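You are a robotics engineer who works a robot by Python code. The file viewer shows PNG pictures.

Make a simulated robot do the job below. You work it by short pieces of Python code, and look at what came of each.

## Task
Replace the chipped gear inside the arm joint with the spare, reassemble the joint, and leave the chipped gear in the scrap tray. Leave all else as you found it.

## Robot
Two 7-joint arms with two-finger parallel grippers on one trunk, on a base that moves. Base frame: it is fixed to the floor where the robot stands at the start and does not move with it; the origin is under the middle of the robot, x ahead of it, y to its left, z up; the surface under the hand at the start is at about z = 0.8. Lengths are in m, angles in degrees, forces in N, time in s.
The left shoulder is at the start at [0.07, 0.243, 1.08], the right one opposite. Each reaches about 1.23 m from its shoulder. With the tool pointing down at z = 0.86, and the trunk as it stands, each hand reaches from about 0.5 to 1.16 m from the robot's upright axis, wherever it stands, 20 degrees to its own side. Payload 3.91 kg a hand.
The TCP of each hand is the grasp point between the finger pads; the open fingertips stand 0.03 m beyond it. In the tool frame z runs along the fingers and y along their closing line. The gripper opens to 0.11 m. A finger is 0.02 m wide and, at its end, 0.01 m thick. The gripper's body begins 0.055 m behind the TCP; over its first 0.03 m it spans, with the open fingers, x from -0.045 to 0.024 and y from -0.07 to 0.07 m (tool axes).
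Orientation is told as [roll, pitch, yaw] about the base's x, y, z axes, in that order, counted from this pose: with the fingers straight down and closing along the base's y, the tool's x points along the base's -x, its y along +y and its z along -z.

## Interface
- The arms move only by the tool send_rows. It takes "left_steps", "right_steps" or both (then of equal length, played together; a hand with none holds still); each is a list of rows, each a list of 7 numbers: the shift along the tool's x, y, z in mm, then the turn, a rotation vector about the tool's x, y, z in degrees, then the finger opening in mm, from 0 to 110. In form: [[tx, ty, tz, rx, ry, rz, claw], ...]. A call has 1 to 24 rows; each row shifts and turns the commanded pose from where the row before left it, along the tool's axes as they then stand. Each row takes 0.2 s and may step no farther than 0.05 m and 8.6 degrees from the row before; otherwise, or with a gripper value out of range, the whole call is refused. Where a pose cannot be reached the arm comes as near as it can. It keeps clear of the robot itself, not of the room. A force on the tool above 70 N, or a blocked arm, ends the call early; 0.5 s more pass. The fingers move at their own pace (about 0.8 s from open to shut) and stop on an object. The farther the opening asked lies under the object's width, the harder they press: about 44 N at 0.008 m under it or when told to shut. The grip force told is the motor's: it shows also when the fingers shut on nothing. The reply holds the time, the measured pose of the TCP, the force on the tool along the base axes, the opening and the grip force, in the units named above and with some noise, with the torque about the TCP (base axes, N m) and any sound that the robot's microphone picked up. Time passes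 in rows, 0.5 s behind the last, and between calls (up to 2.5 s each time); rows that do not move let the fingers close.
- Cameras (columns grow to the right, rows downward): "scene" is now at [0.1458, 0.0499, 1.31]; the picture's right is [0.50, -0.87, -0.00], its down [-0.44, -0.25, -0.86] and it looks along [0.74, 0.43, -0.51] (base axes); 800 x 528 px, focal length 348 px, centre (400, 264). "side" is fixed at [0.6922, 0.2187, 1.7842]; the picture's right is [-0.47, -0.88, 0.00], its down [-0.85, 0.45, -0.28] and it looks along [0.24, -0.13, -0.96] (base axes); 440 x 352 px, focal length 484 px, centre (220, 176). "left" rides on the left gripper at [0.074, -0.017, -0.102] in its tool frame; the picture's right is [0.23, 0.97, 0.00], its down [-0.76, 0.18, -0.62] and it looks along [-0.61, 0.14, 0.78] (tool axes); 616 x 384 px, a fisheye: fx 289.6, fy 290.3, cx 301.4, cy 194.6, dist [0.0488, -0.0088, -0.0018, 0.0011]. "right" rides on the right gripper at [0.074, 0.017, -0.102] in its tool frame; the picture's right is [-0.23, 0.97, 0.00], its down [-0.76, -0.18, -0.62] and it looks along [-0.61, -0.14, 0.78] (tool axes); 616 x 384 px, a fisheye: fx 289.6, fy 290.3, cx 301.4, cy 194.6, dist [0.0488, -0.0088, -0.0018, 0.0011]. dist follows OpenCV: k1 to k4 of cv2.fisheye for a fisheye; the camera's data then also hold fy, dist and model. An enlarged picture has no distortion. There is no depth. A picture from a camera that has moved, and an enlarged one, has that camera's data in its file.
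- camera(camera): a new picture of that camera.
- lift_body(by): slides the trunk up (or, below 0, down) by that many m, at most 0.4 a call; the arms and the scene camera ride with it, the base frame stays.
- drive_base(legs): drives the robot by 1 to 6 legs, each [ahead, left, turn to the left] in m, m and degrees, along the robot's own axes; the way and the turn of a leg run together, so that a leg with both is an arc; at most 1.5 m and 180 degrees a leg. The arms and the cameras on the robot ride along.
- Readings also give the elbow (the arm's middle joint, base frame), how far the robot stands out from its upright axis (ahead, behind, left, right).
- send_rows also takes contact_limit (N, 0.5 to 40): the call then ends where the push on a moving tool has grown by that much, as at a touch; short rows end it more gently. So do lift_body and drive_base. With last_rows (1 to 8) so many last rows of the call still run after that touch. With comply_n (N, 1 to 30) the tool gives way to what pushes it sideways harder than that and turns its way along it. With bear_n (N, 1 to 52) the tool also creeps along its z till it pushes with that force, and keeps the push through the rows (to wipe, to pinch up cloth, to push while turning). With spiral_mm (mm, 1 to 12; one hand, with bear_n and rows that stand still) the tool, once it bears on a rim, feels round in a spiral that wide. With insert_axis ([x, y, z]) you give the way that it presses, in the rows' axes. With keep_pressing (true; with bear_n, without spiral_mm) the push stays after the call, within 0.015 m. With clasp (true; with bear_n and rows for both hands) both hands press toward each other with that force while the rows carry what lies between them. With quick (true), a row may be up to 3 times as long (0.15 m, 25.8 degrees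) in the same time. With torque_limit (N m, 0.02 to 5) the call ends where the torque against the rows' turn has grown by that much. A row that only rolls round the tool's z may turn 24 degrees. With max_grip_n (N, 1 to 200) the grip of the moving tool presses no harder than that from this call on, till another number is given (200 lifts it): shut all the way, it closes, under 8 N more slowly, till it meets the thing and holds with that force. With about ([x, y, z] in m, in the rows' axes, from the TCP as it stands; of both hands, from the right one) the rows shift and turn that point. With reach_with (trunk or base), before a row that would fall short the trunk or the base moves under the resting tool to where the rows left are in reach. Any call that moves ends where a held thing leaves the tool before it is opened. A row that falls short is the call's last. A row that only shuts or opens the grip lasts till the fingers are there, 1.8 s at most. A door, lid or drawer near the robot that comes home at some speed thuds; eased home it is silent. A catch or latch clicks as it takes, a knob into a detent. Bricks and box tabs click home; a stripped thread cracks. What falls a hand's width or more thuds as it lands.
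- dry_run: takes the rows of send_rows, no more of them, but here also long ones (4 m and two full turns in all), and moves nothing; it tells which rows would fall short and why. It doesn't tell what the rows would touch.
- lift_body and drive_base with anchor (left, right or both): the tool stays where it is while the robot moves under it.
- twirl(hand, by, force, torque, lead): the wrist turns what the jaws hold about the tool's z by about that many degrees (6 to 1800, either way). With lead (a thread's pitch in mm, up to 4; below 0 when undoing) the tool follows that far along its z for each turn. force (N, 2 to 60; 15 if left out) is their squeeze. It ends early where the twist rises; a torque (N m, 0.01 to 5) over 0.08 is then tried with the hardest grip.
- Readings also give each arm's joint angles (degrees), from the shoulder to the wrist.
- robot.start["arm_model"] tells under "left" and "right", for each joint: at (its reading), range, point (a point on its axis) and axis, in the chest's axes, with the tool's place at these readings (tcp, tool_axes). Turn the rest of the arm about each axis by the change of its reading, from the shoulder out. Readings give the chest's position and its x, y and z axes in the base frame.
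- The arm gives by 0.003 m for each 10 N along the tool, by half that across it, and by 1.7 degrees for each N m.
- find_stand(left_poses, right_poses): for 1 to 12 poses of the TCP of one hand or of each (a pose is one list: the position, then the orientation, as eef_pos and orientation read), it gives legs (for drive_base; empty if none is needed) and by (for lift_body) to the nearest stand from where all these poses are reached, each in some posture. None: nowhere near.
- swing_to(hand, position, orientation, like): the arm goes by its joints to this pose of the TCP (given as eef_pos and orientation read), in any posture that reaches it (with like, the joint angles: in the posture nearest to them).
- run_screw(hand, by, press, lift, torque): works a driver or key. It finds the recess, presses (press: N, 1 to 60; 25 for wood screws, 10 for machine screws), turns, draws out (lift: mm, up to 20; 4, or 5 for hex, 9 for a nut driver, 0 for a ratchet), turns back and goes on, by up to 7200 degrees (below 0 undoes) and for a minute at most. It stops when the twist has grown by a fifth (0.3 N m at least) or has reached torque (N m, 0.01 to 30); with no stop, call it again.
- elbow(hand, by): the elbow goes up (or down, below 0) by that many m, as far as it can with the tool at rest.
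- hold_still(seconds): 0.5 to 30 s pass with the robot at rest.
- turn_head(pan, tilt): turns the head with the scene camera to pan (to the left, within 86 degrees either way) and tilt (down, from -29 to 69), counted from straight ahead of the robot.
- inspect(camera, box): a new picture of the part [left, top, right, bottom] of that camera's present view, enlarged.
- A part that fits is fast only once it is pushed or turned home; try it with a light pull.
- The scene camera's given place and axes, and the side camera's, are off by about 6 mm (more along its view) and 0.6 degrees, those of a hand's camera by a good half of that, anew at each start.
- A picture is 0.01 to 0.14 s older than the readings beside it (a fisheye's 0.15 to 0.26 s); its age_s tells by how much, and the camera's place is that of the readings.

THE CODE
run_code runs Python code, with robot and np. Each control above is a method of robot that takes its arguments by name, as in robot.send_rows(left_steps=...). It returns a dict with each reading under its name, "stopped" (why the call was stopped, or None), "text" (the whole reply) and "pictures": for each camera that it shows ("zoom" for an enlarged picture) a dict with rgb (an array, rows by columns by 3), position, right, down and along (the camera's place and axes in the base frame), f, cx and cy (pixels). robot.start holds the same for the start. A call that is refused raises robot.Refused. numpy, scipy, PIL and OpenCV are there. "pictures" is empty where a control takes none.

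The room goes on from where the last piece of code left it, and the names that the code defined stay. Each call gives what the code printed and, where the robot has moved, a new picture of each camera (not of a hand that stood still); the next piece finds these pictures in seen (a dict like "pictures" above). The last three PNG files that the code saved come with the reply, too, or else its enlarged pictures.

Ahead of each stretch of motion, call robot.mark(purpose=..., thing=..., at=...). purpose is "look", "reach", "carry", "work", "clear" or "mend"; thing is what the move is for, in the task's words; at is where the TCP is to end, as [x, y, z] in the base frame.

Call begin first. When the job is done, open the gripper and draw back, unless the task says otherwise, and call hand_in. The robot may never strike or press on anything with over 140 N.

Request:
begin()

```text
The code runs in /workdir/runs/start0.
time: 0.0
left_eef_pos: [0.7581, 0.4785, 1.0121]
left_orientation: [0.0, 0.1, 0.0]
left_contact_force: [-0.2, -0.7, 0.2]
left_moment: [-0.01, -0.01, 0.01]
left_width: 0.1101
left_gripper_force: 0.1
left_joint angles: [68.9, 60.4, -46.9, 99.9, 82.9, -115.3, 34.0]
left_elbow: [0.3511, 0.6988, 0.9963]
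right_eef_pos: [0.7915, -0.1684, 1.0701]
right_orientation: [-0.1, -0.1, -0.1]
right_contact_force: [0.8, -0.3, -0.4]
right_moment: [-0.01, -0.01, 0.0]
right_width: 0.1099
right_gripper_force: 0.1
right_joint angles: [84.5, 36.9, -61.4, 98.2, -91.5, 115.3, -120.3]
right_elbow: [0.5202, -0.5401, 1.0529]
trunk travel left (down, up): [-0.525, 0.415]
robot x, y, heading: [-0.0011, 0.0001, 0.0]
stands out: [0.856, 0.27, 0.797, 0.636]
chest position: [0.0116, 0.002, 1.0788]
chest axes: [[1.0, 0.0, -0.0099], [0.0, 1.0, -0.0018], [0.0099, 0.0018, 0.9999]]
head pan, tilt: [29.8, 30.2]
at 0 s; pictures: scene, right, left, side
```

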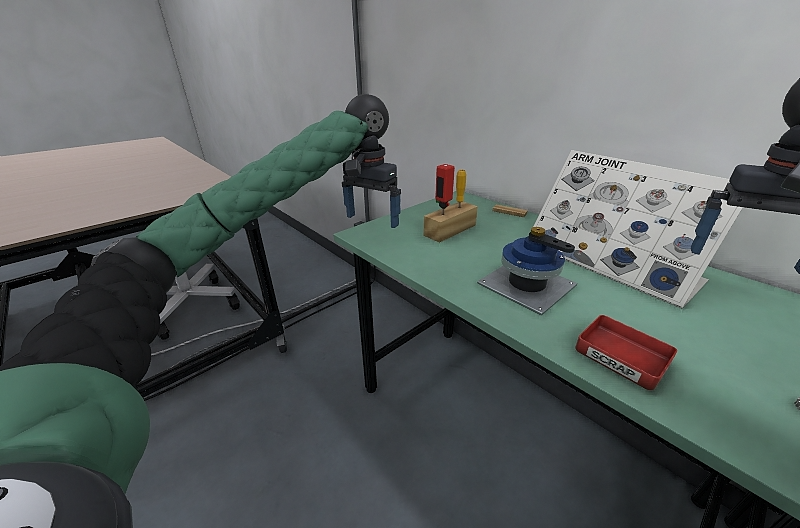

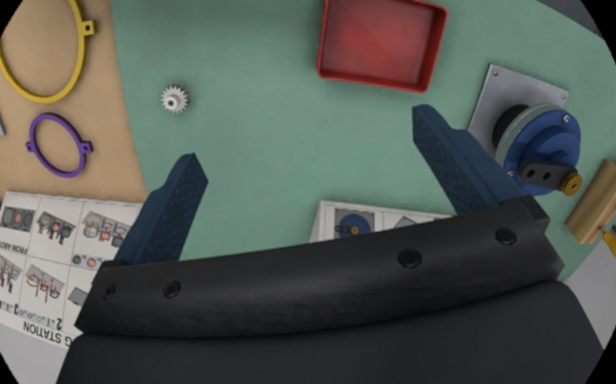

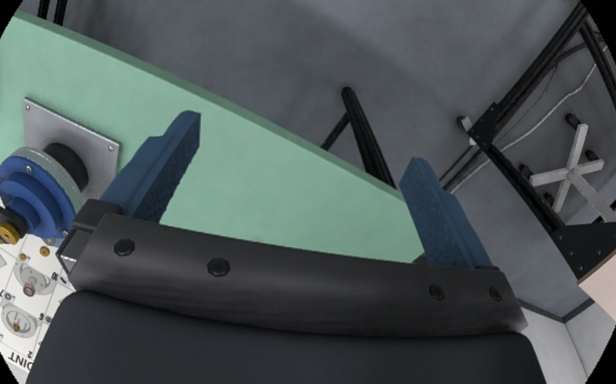

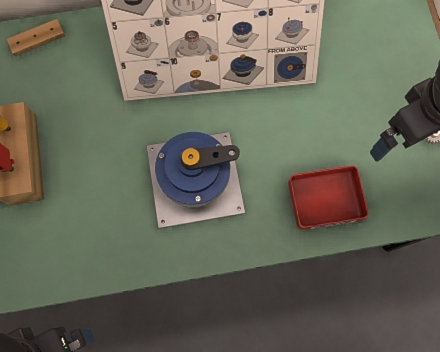

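```python
from PIL import Image
import cv2, json
def save(p,name):
    Image.fromarray(p['rgb']).save(name)
def zoom(cam,box,name):
    r=robot.inspect(camera=cam,box=box)
    p=r['pictures']['zoom']; save(p,name); return p
print(robot.start.keys())
print(robot.start['text'] if 'text' in robot.start else '')
print(robot.start['arm_model'])
for k,p in robot.start['pictures'].items():
    print(k,{a:b for a,b in p.items() if a!='rgb'})
z1=zoom('scene',[530,140,740,310],'z1.png')
print({a:b for a,b in z1.items() if a!='rgb'},z1['rgb'].shape)
z2=zoom('scene',[470,210,590,320],'z2.png')
z3=zoom('side',[140,120,260,230],'z3.png')
```

```text
dict_keys(['stopped', 'text', 'time', 'left_eef_pos', 'left_orientation', 'left_contact_force', 'left_moment', 'left_width', 'left_gripper_force', 'left_joint angles', 'left_elbow', 'right_eef_pos', 'right_orientation', 'right_contact_force', 'right_moment', 'right_width', 'right_gripper_force', 'right_joint angles', 'right_elbow', 'trunk travel left (down, up)', 'robot x, y, heading', 'stands out', 'chest position', 'chest axes', 'head pan, tilt', 'pictures', 'arm_model'])
time: 0.0
left_eef_pos: [0.7581, 0.4785, 1.0121]
left_orientation: [0.0, 0.1, 0.0]
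left_contact_force: [-0.2, -0.7, 0.2]
left_moment: [-0.01, -0.01, 0.01]
left_width: 0.1101
left_gripper_force: 0.1
left_joint angles: [68.9, 60.4, -46.9, 99.9, 82.9, -115.3, 34.0]
left_elbow: [0.3511, 0.6988, 0.9963]
right_eef_pos: [0.7915, -0.1684, 1.0701]
right_orientation: [-0.1, -0.1, -0.1]
right_contact_force: [0.8, -0.3, -0.4]
right_moment: [-0.01, -0.01, 0.0]
right_width: 0.1099
right_gripper_force: 0.1
right_joint angles: [84.5, 36.9, -61.4, 98.2, -91.5, 115.3, -120.3]
right_elbow: [0.5202, -0.5401, 1.0529]
trunk travel left (down, up): [-0.525, 0.415]
robot x, y, heading: [-0.0011, 0.0001, 0.0]
stands out: [0.856, 0.27, 0.797, 0.636]
chest position: [0.0116, 0.002, 1.0788]
chest axes: [[1.0, 0.0, -0.0099], [0.0, 1.0, -0.0018], [0.0099, 0.0018, 0.9999]]
head pan, tilt: [29.8, 30.2]
{'left': {'at': [68.85, 60.36, -46.89, 99.94, 82.92, -115.3, 33.99], 'range': [[-66.0, 170.0], [-23.0, 147.0], [-147.0, 147.0], [2.0, 144.0], [-164.0, 164.0], [-115.0, 115.0], [-172.0, 172.0]], 'point': [[0.0593, 0.1539, 0.0016], [0.0593, 0.2405, 0.0018], [0.1344, 0.3816, -0.0262], [0.3406, 0.6973, -0.0759], [0.4814, 0.6459, -0.0093], [0.7332, 0.474, 0.1399], [0.7342, 0.4741, 0.0849]], 'axis': [[0.0, -1.0, -0.0018], [0.3515, -0.0017, 0.9362], [-0.463, -0.8695, 0.1722], [0.2994, -0.3363, -0.8929], [-0.7418, 0.5065, -0.4396], [-0.5586, -0.8294, -0.0129], [-0.0185, -0.0031, 0.9998]], 'slides': [False, False, False, False, False, False, False], 'tcp': [0.7367, 0.4745, -0.0501], 'tool_axes': [[-0.9998, -0.0004, -0.0185], [-0.0004, 1.0, 0.0031], [0.0185, 0.0031, -0.9998]]}, 'right': {'at': [84.45, 36.93, -61.39, 98.17, -91.51, 115.33, -120.33], 'range': [[-66.0, 170.0], [-23.0, 147.0], [-147.0, 147.0], [2.0, 144.0], [-164.0, 164.0], [-115.0, 115.0], [-172.0, 172.0]], 'point': [[0.0593, -0.1578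, 0.0011], [0.0593, -0.2445, 0.0009], [0.1885, -0.3419, -0.0105], [0.511, -0.5433, -0.0212], [0.6149, -0.4372, 0.0485], [0.767, -0.1727, 0.1972], [0.7681, -0.1726, 0.1422]], 'axis': [[0.0, -1.0, -0.0018], [-0.0869, 0.0018, -0.9962], [0.7964, -0.6007, -0.0705], [-0.2103, -0.3844, 0.8989], [0.4482, 0.7792, 0.4381], [-0.863, 0.5049, -0.0152], [0.019, 0.0022, -0.9998]], 'slides': [False, False, False, False, False, False, False], 'tcp': [0.7706, -0.1723, 0.0072], 'tool_axes': [[-0.9998, 0.0, -0.019], [-0.0001, 1.0, 0.0022], [0.019, 0.0022, -0.9998]]}}
scene {'position': array([0.1458, 0.0499, 1.31  ]), 'right': array([ 0.4976, -0.8674, -0.0033]), 'down': array([-0.4446, -0.2517, -0.8597]), 'along': array([ 0.7449,  0.4292, -0.5108]), 'f': 348.5, 'cx': 400.0, 'cy': 264.0, 'age_s': 0.032}
right {'position': array([ 0.7193, -0.1512,  1.1724]), 'right': array([ 0.2268,  0.974 , -0.0023]), 'down': array([ 0.7625, -0.1761,  0.6225]), 'along': array([ 0.6059, -0.1429, -0.7825]), 'f': 289.6, 'cx': 301.4, 'cy': 194.6, 'fy': 290.3, 'dist': array([ 0.0488, -0.0088, -0.0018,  0.0011]), 'model': 'fisheye', 'age_s': 0.181}
left {'position': array([0.6826, 0.4618, 1.1135]), 'right': array([-2.273e-01,  9.739e-01,  8.000e-04]), 'down': array([0.7621, 0.1774, 0.6226]), 'along': array([ 0.6061,  0.1421, -0.7825]), 'f': 289.6, 'cx': 301.4, 'cy': 194.6, 'fy': 290.3, 'dist': array([ 0.0488, -0.0088, -0.0018,  0.0011]), 'model': 'fisheye', 'age_s': 0.2}
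side {'position': array([0.6922, 0.2187, 1.7842]), 'right': array([-0.4695, -0.8829,  0.    ]), 'down': array([-0.8489,  0.4514, -0.275 ]), 'along': array([ 0.2428, -0.1291, -0.9615]), 'f': 483.6, 'cx': 220.0, 'cy': 176.0, 'age_s': 0.078}
{'position': array([0.1458, 0.0499, 1.31  ]), 'right': array([ 0.4976, -0.8674, -0.0033]), 'down': array([-0.4446, -0.2517, -0.8597]), 'along': array([ 0.7449,  0.4292, -0.5108]), 'f': 1082.4, 'cx': -329.9, 'cy': 385.1, 'age_s': 0.032} (528, 800, 3)
at 0 s; pictures: z1.png, z2.png, z3.png
```

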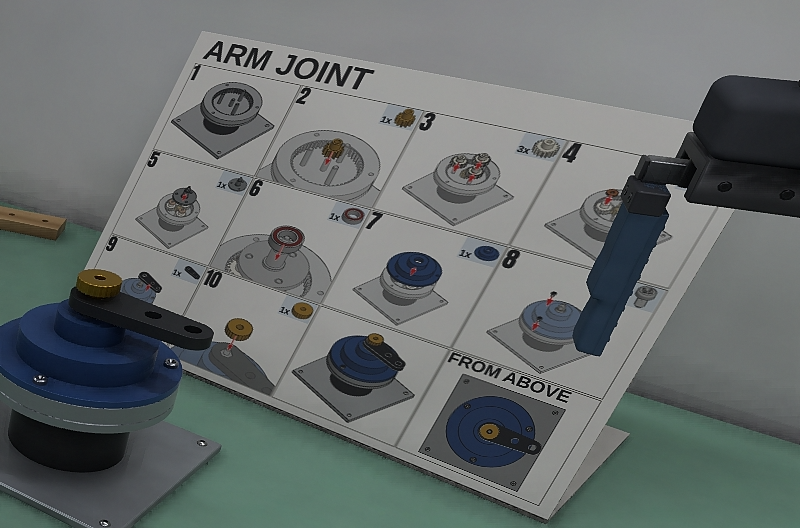

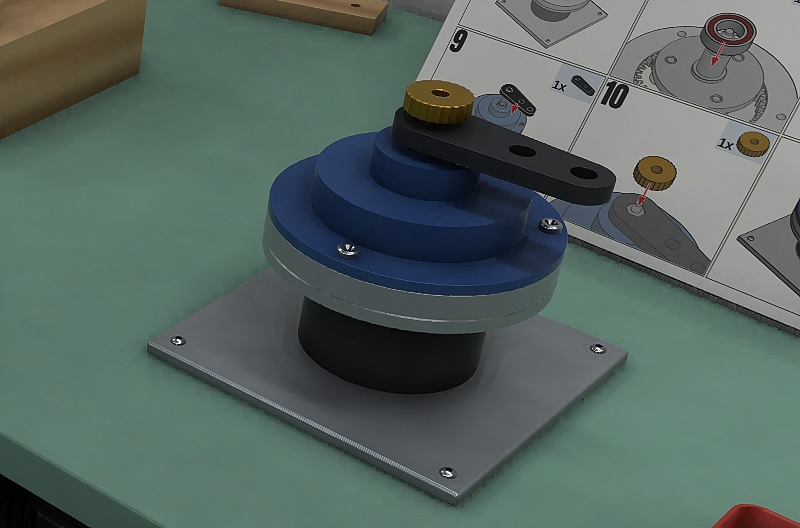

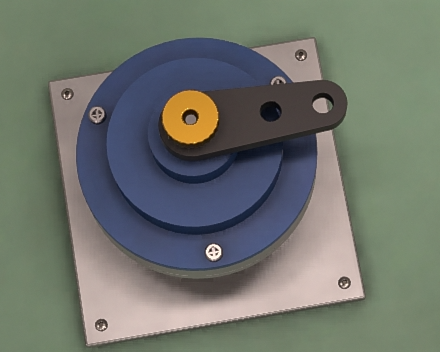

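```python
def mosaic(ps,name,cols=2):
    ims=[p['rgb'] if isinstance(p,dict) else p for p in ps]
    h=max(i.shape[0] for i in ims); w=max(i.shape[1] for i in ims)
    rows=(len(ims)+cols-1)//cols
    M=np.zeros((h*rows,w*cols,3),np.uint8)
    for k,i in enumerate(ims):
        M[(k//cols)*h:(k//cols)*h+i.shape[0],(k%cols)*w:(k%cols)*w+i.shape[1]]=i
    Image.fromarray(M).save(name)
def Z(cam,box):
    return robot.inspect(camera=cam,box=box)['pictures']['zoom']
a=Z('scene',[555,155,655,221]); b=Z('scene',[630,170,730,236]); c=Z('scene',[545,190,645,256]); d=Z('scene',[615,215,715,281])
mosaic([a,b,c,d],'z1.png')
a=Z('side',[105,0,215,100]); b=Z('side',[210,0,320,100])
mosaic([a,b],'z2.png')
a=Z('scene',[410,155,530,245]); b=Z('side',[0,90,110,210]); c=Z('side',[0,0,80,70]); d=Z('right',[140,70,215,130])
mosaic([a,b,c,d],'z3.png')
```

```text
at 0 s; pictures: z1.png, z2.png, z3.png
```

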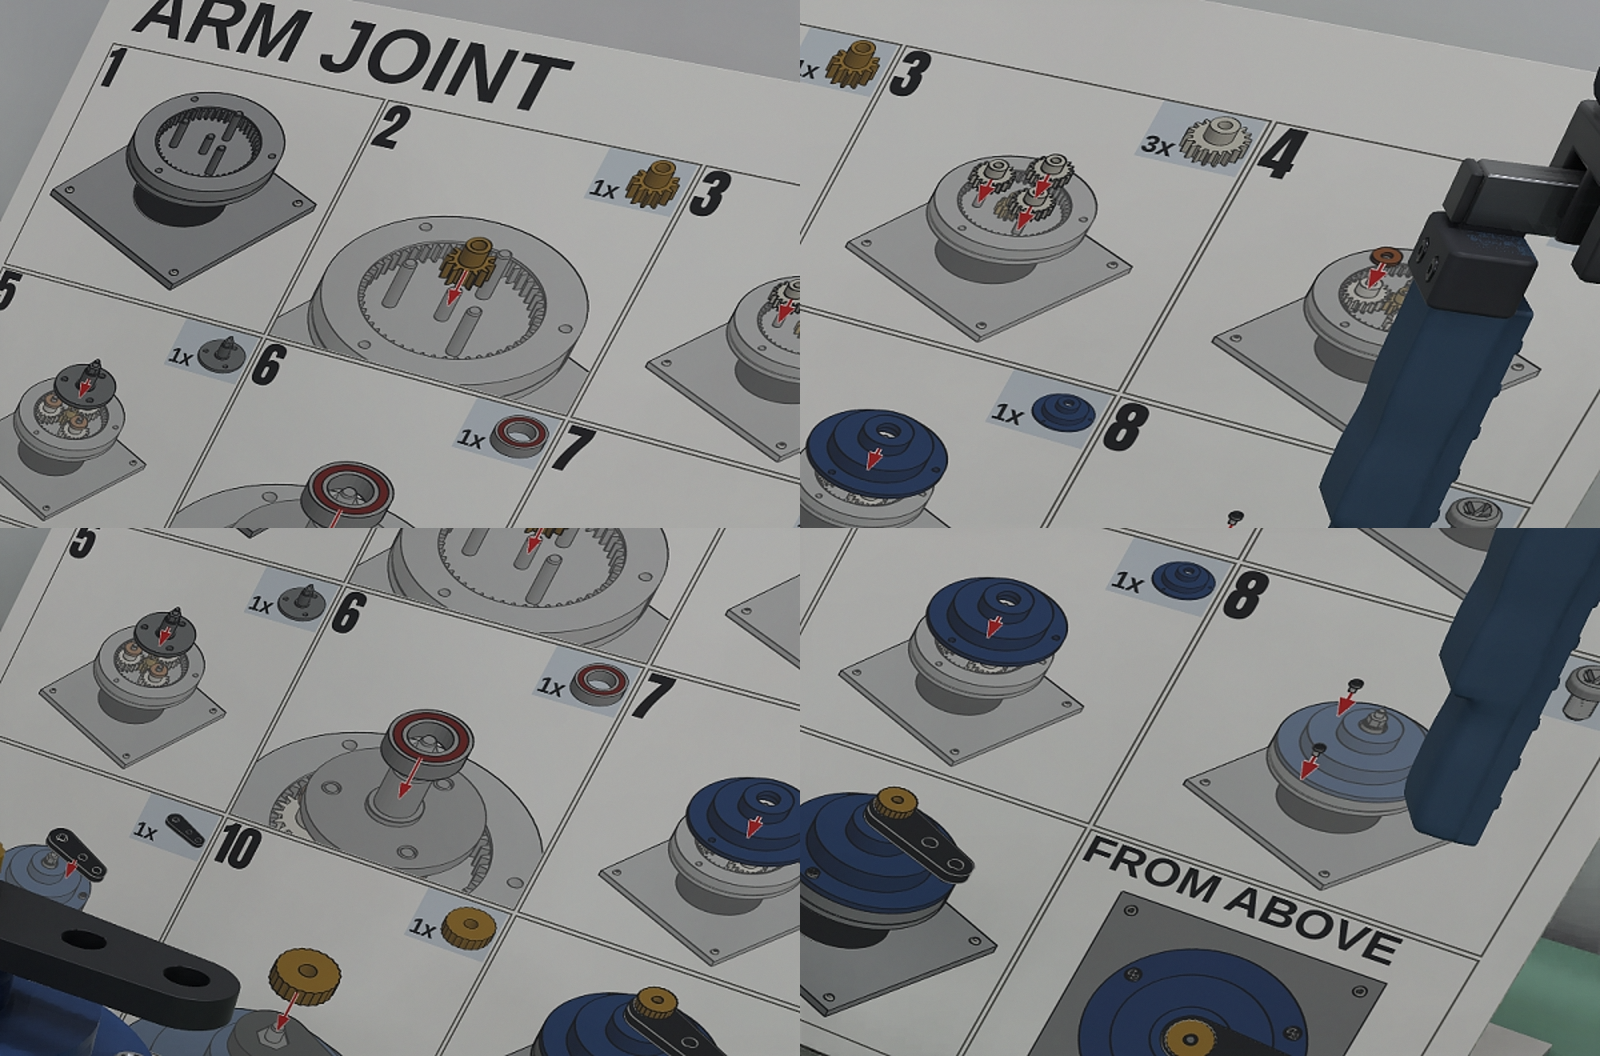

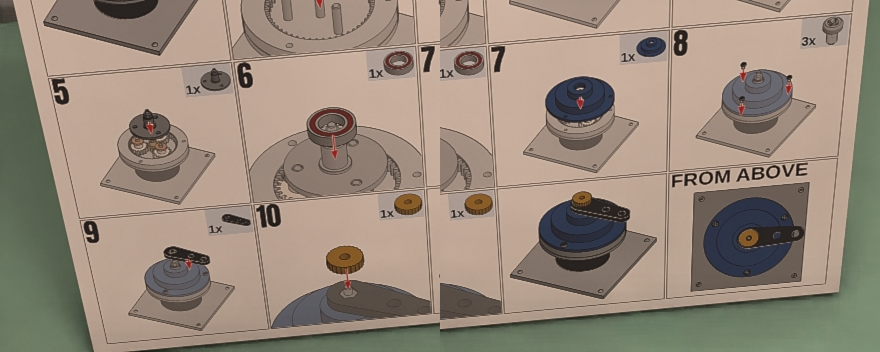

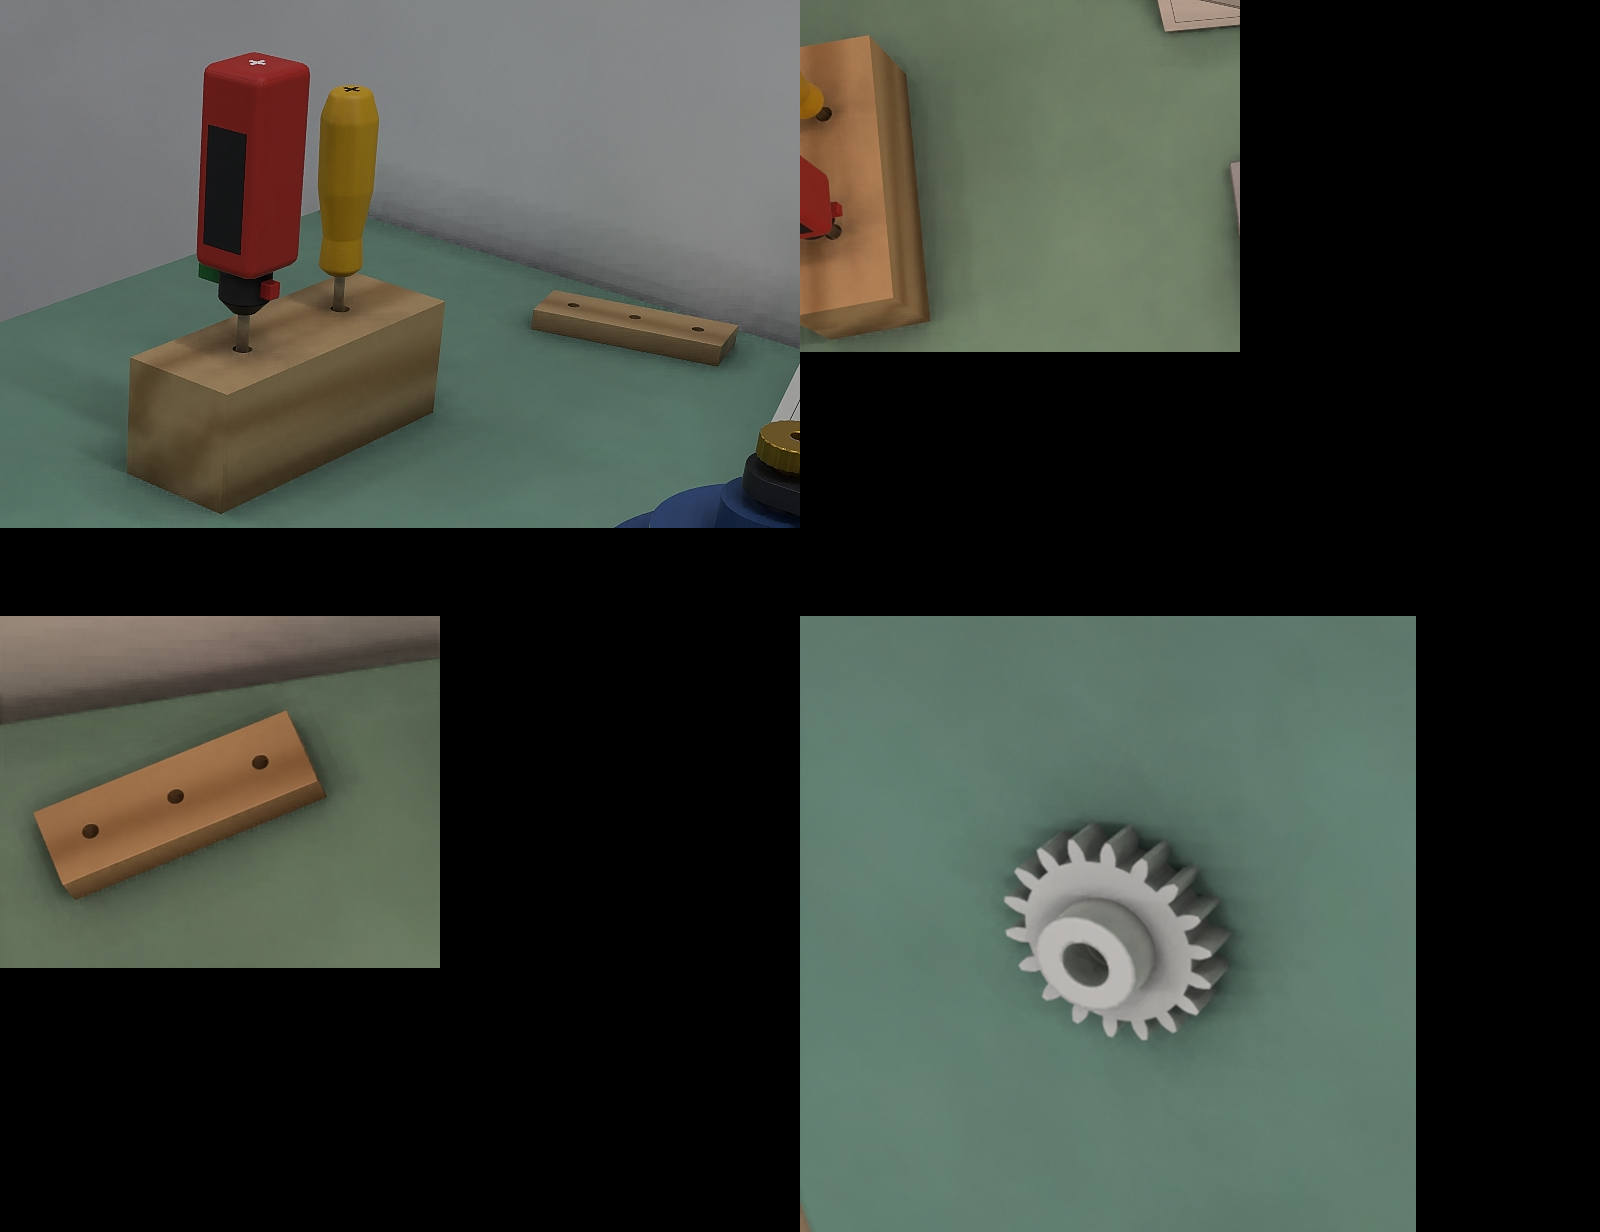

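```python
from scipy.spatial.transform import Rotation as Rot
from scipy.optimize import least_squares
np.set_printoptions(precision=4,suppress=True,linewidth=160)
def camR(p): 
    M=np.array([p['right'],p['down'],p['along']],float).T
    U,_,Vt=np.linalg.svd(M); return U@Vt
def ray(p,u,v):
    if p.get('model')=='fisheye':
        K=np.array([[p['f'],0,p['cx']],[0,p['fy'],p['cy']],[0,0,1.]])
        xd=np.array([(u-p['cx'])/p['f'],(v-p['cy'])/p['fy']]); td=np.linalg.norm(xd); k=p['dist']; t=td
        for _ in range(20):
            t=td/(1+k[0]*t**2+k[1]*t**4+k[2]*t**6+k[3]*t**8)
        d=np.r_[xd/max(td,1e-9)*np.sin(t),np.cos(t)]
    else:
        d=np.array([(u-p['cx'])/p['f'],(v-p['cy'])/p.get('fy',p['f']),1.])
    d=camR(p)@d
    return np.array(p['position'],float),d/np.linalg.norm(d)
def proj(p,X):
    X=np.atleast_2d(X); c=(X-p['position'])@camR(p)
    if p.get('model')=='fisheye':
        r=np.hypot(c[:,0],c[:,1]); t=np.arctan2(r,c[:,2]); k=p['dist']
        td=t*(1+k[0]*t**2+k[1]*t**4+k[2]*t**6+k[3]*t**8)
        o=np.c_[p['cx']+p['f']*td*c[:,0]/r,p['cy']+p['fy']*td*c[:,1]/r]
    else:
        o=np.c_[p['cx']+p['f']*c[:,0]/c[:,2],p['cy']+p.get('fy',p['f'])*c[:,1]/c[:,2]]
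    return o[0] if len(o)==1 else o
def onz(p,u,v,z):
    o,d=ray(p,u,v); return o+d*(z-o[2])/d[2]
def tri(*obs):
    A=np.zeros((3,3)); b=np.zeros(3); rs=[]
    for p,u,v in obs:
        o,d=ray(p,u,v); M=np.eye(3)-np.outer(d,d); A+=M; b+=M@o; rs.append((o,M))
    X=np.linalg.solve(A,b)
    return X,[round(float(np.linalg.norm(M@(X-o)))*1000,1) for o,M in rs]
S0=robot.start['pictures']
zs=Z('scene',[470,210,590,320]); zt=Z('side',[140,120,260,230])
pairs={'nut':((440,93),(190,117)),'scrFront':((347,248),(213,251)),'scrR':((550,224),(278,81)),'pl_fl':((178,341),(101,325)),'pl_fr':((448,472),(344,283)),'pl_br':((597,348),(300,55)),'levhole2':((585,173),(323,102)),'levhole1':((522,150),(271,109))}
for k,(a,b) in pairs.items(): print(k,*tri((zs,*a),(zt,*b)))
print('scrL',onz(zt,97,114,0.87))
for k,uv in {'edge0':(0,312),'edge1':(440,235),'tray':(328,198),'trayc1':(290,178),'trayc2':(356,167),'trayc3':(368,218),'trayc4':(298,229),'sheetL':(125,100),'sheetR':(318,82),'strip':(35,37),'blk1':(24,102),'blk2':(43,199),'spare':(437,135),'back0':(0,14),'back1':(100,0)}.items(): print(k,onz(S0['side'],*uv,0.8))
print('spare R',onz(S0['right'],175,99,0.81))
for k,uv in {'corner':(333,235),'edge':(800,545),'back':(470,190),'backR':(800,290)}.items(): print(k,onz(S0['scene'],*uv,0.8))
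```

```text
nut [0.9569 0.1389 0.9594] [1.4, 1.4]
scrFront [0.8969 0.1586 0.8961] [1.6, 1.6]
scrR [0.9728 0.0756 0.8954] [2.2, 2.2]
pl_fl [0.9074 0.2373 0.8098] [1.0, 1.0]
pl_fr [0.8583 0.0878 0.8117] [1.2, 1.2]
pl_br [1.0088 0.0396 0.8116] [1.5, 1.5]
levhole2 [0.9341 0.0662 0.9444] [1.5, 1.5]
levhole1 [0.9441 0.095  0.9448] [2.1, 2.1]
scrL [1.0149 0.1788 0.87  ]
edge0 [0.8984 0.5972 0.8   ]
edge1 [ 0.6186 -0.2518  0.8   ]
tray [ 0.7926 -0.0903  0.8   ]
trayc1 [ 0.8674 -0.0421  0.8   ]
trayc2 [ 0.8224 -0.1783  0.8   ]
trayc3 [ 0.7176 -0.141   0.8   ]
trayc4 [ 0.7657 -0.0017  0.8   ]
sheetL [1.1943 0.1902 0.8   ]
sheetR [ 1.0311 -0.2103  0.8   ]
strip [1.4355 0.3067 0.8   ]
blk1 [1.2949 0.3896 0.8   ]
blk2 [1.0702 0.4364 0.8   ]
spare [ 0.8014 -0.3725  0.8   ]
back0 [1.5308 0.3561 0.8   ]
back1 [1.4557 0.1338 0.8   ]
spare R [ 0.7995 -0.3475  0.81  ]
corner [0.9436 0.7672 0.8   ]
edge [ 0.5501 -0.275   0.8   ]
back [1.6019 0.5281 0.8   ]
backR [ 1.2762 -0.4657  0.8   ]
at 0 s; pictures: 015_zoom.png, 016_zoom.png
```

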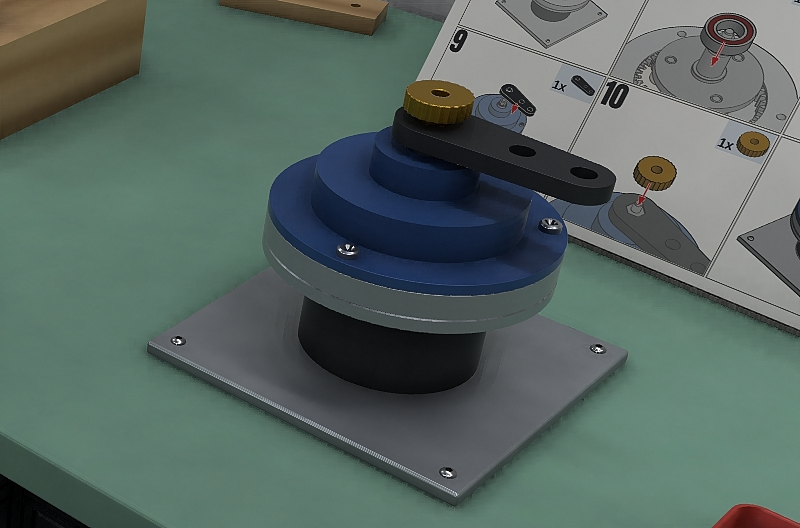

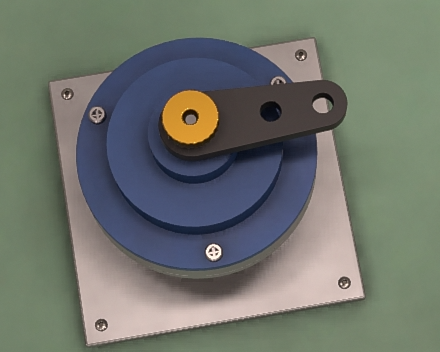

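```python
a=Z('scene',[410,155,530,245]); b=Z('side',[0,90,110,210]); c=Z('side',[0,0,80,70])
print('drv hole',tri((a,242,349),(b,33,232)))
print('man hole',tri((a,340,309),(b,24,114)))
print('blk corner',tri((a,227,394),(b,92,298)),tri((a,444,301),(b,69,36)),tri((a,221,513),(b,129,321)))
for s,t in [((573,305),(90,215)),((635,317),(175,180)),((698,329),(260,146))]: print('strip',tri((a,*s),(c,*t)))
H=tri((a,242,349),(b,33,232))[0]
def zat(p,u,v,xy):
    o,d=ray(p,u,v); t=np.dot(np.array(xy[:2])-o[:2],d[:2])/np.dot(d[:2],d[:2]); return o+d*t
for k,uv in {'top':(258,63),'nose':(244,312),'bar':(245,283),'bodybot':(247,263)}.items(): print(k,zat(a,*uv,H))
AM=robot.start['arm_model']
def fk(hand,q,allpts=False):
    m=AM[hand]; R=np.eye(3); t=np.zeros(3); pts=[]
    for i in range(7):
        ax=np.array(m['axis'][i]); ax/=np.linalg.norm(ax); pt=np.array(m['point'][i])
        pts.append(R@pt+t)
        Ri=Rot.from_rotvec(ax*np.radians(q[i]-m['at'][i])).as_matrix()
        t=R@(pt-Ri@pt)+t; R=R@Ri
    P=R@np.array(m['tcp'])+t; Rt=R@np.array(m['tool_axes']).T
    return (P,Rt,pts) if allpts else (P,Rt)
R0=np.diag([-1.,1,-1])
def o2R(o): return Rot.from_euler('xyz',o,degrees=True).as_matrix()@R0
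def R2o(R): return Rot.from_matrix(R@R0.T).as_euler('xyz',degrees=True)
st=robot.start
for h in ['left','right']:
    P,Rt=fk(h,st[h+'_joint angles']); C=np.array(st['chest axes']).T
    print(h,C@P+st['chest position'],R2o(C@Rt),st[h+'_eef_pos'])
d=Z('scene',[428,190,464,214]); e=Z('side',[0,140,30,190]); f=Z('right',[570,150,616,260])
mosaic([d,e,f],'z1.png',3)
```

```text
drv hole (array([1.1289, 0.4537, 0.8702]), [0.6, 0.6])
man hole (array([1.2115, 0.4284, 0.8701]), [0.8, 0.8])
blk corner (array([1.0672, 0.4354, 0.8709]), [0.4, 0.4]) (array([1.2511, 0.3795, 0.8709]), [1.1, 1.1]) (array([1.0682, 0.4352, 0.8003]), [0.3, 0.3])
strip (array([1.429 , 0.3465, 0.8139]), [1.3, 1.3])
strip (array([1.4277, 0.3058, 0.814 ]), [1.2, 1.2])
strip (array([1.4253, 0.2653, 0.8147]), [1.3, 1.3])
top [1.1282 0.4554 1.0277]
nose [1.1285 0.4545 0.8919]
bar [1.1284 0.4549 0.9086]
bodybot [1.1285 0.4545 0.92  ]
left [0.7479 0.4772 1.0211] [ 0.0967 -0.5308  0.1125] [0.7581, 0.4785, 1.0121]
right [ 0.7821 -0.1697  1.0792] [ 0.0425 -0.5843  0.0352] [0.7915, -0.1684, 1.0701]
at 0 s; pictures: none, as the robot has not moved
```

View /workdir/runs/start0/z1.png

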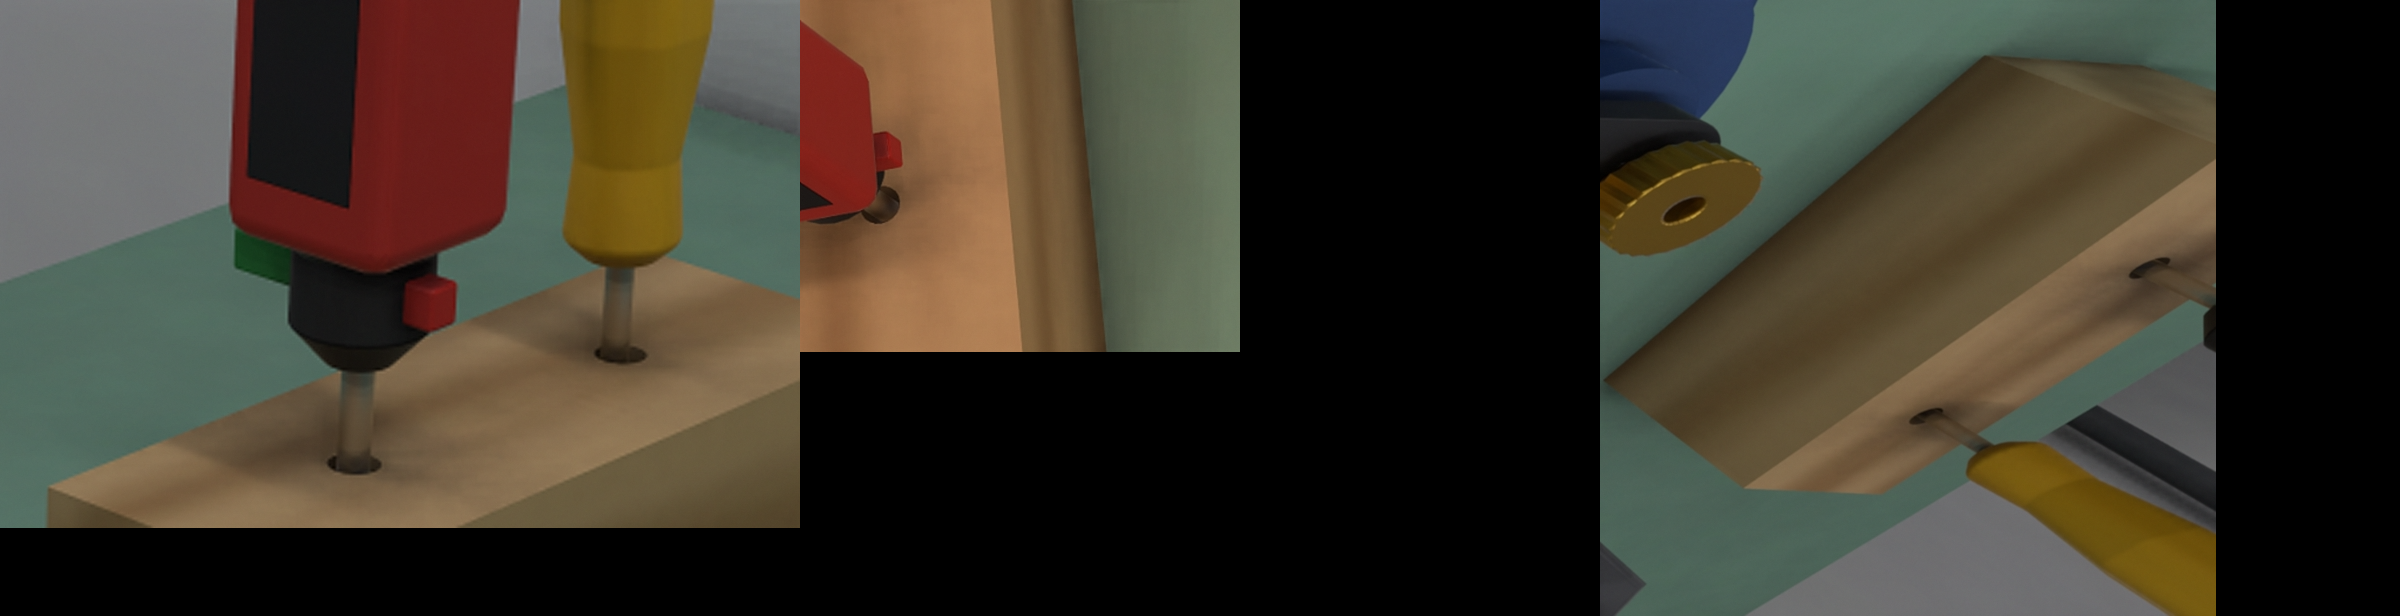

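```python
LAST={}
def upd(r,show=True):
    global LAST
    LAST=dict(LAST); LAST.update({k:v for k,v in r.items() if k not in('pictures',)})
    if show: print(r['text'])
    return r
robot.mark(purpose='reach',thing='arm joint',at=[1.10,-0.08,1.36])
r=upd(robot.lift_body(by=0.28),False); print(r['stopped'],r['left_eef_pos'],r['right_eef_pos'])
r=upd(robot.drive_base(legs=[[0.348,0.391,-18.2]]),False); print(r['stopped'])
r=upd(robot.turn_head(pan=4,tilt=52))
```

```text
None [0.7574, 0.4783, 1.2914] [0.7922, -0.1679, 1.3482]
None
time: 10.1
left_eef_pos: [1.2796, 0.5373, 1.2912]
left_orientation: [-0.1, 0.0, -18.6]
left_contact_force: [0.8, 0.3, 0.2]
left_moment: [0.0, 0.0, 0.02]
left_width: 0.1101
left_gripper_force: 0.2
left_joint angles: [68.6, 60.6, -46.8, 100.4, 83.2, -115.3, 34.2]
left_elbow: [0.9654, 0.8775, 1.2805]
right_eef_pos: [1.1083, -0.0887, 1.3503]
right_orientation: [-0.2, 0.0, -18.7]
right_contact_force: [0.5, 0.5, 0.6]
right_moment: [0.01, 0.01, -0.01]
right_width: 0.1099
right_gripper_force: 0.1
right_joint angles: [84.3, 37.1, -61.2, 98.6, -91.4, 115.5, -120.1]
right_elbow: [0.7331, -0.3565, 1.3368]
trunk travel left (down, up): [-0.806, 0.134]
robot x, y, heading: [0.4123, 0.3242, -18.5]
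stands out: [0.856, 0.27, 0.799, 0.637]
chest position: [0.4247, 0.3215, 1.3585]
chest axes: [[0.9477, -0.319, -0.01], [0.319, 0.9477, -0.0019], [0.0101, -0.0014, 0.9999]]
head pan, tilt: [4.1, 51.9]
at 10 s; pictures: scene, right, left, side
```

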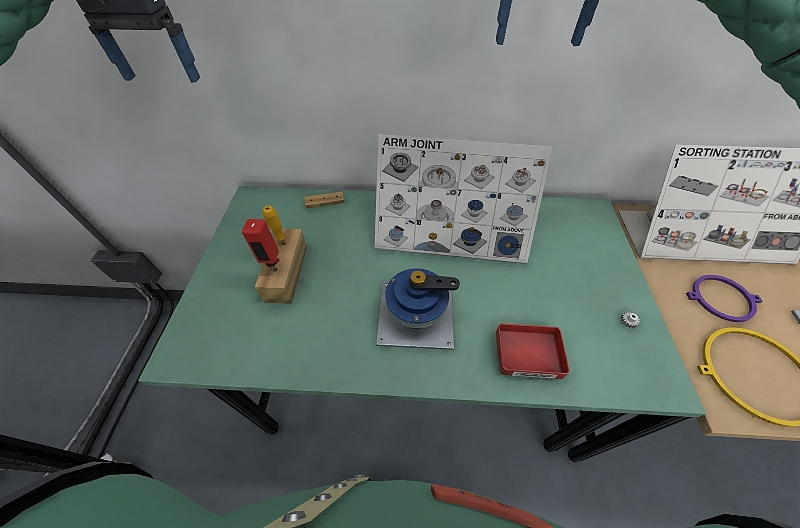

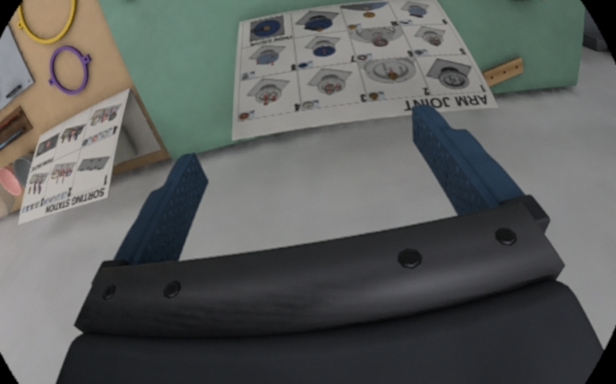

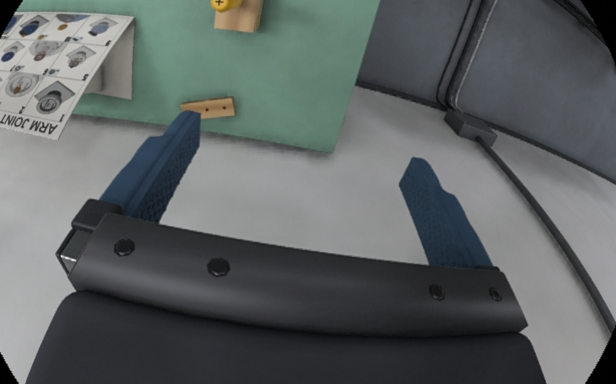

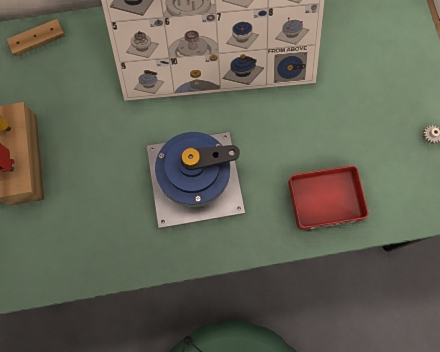

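```python
S1=seen
def rot180(p): return p['rgb'][::-1,::-1]
ps=[Z('right',b) for b in ([240,65,300,125],[300,55,360,115],[360,45,420,105],[350,12,410,72])]
mosaic([rot180(p) for p in ps],'z1.png')
ps=[Z('right',b) for b in ([400,10,460,70],[295,20,355,80],[240,30,300,90],[420,45,480,105])]
mosaic([rot180(p) for p in ps],'z2.png')
ps=[Z('scene',b) for b in ([375,262,470,332],[232,200,322,282],[295,180,355,220],[485,150,555,196])]
mosaic(ps,'z3.png')
```

```text
at 10 s; pictures: z1.png, z2.png, z3.png
```

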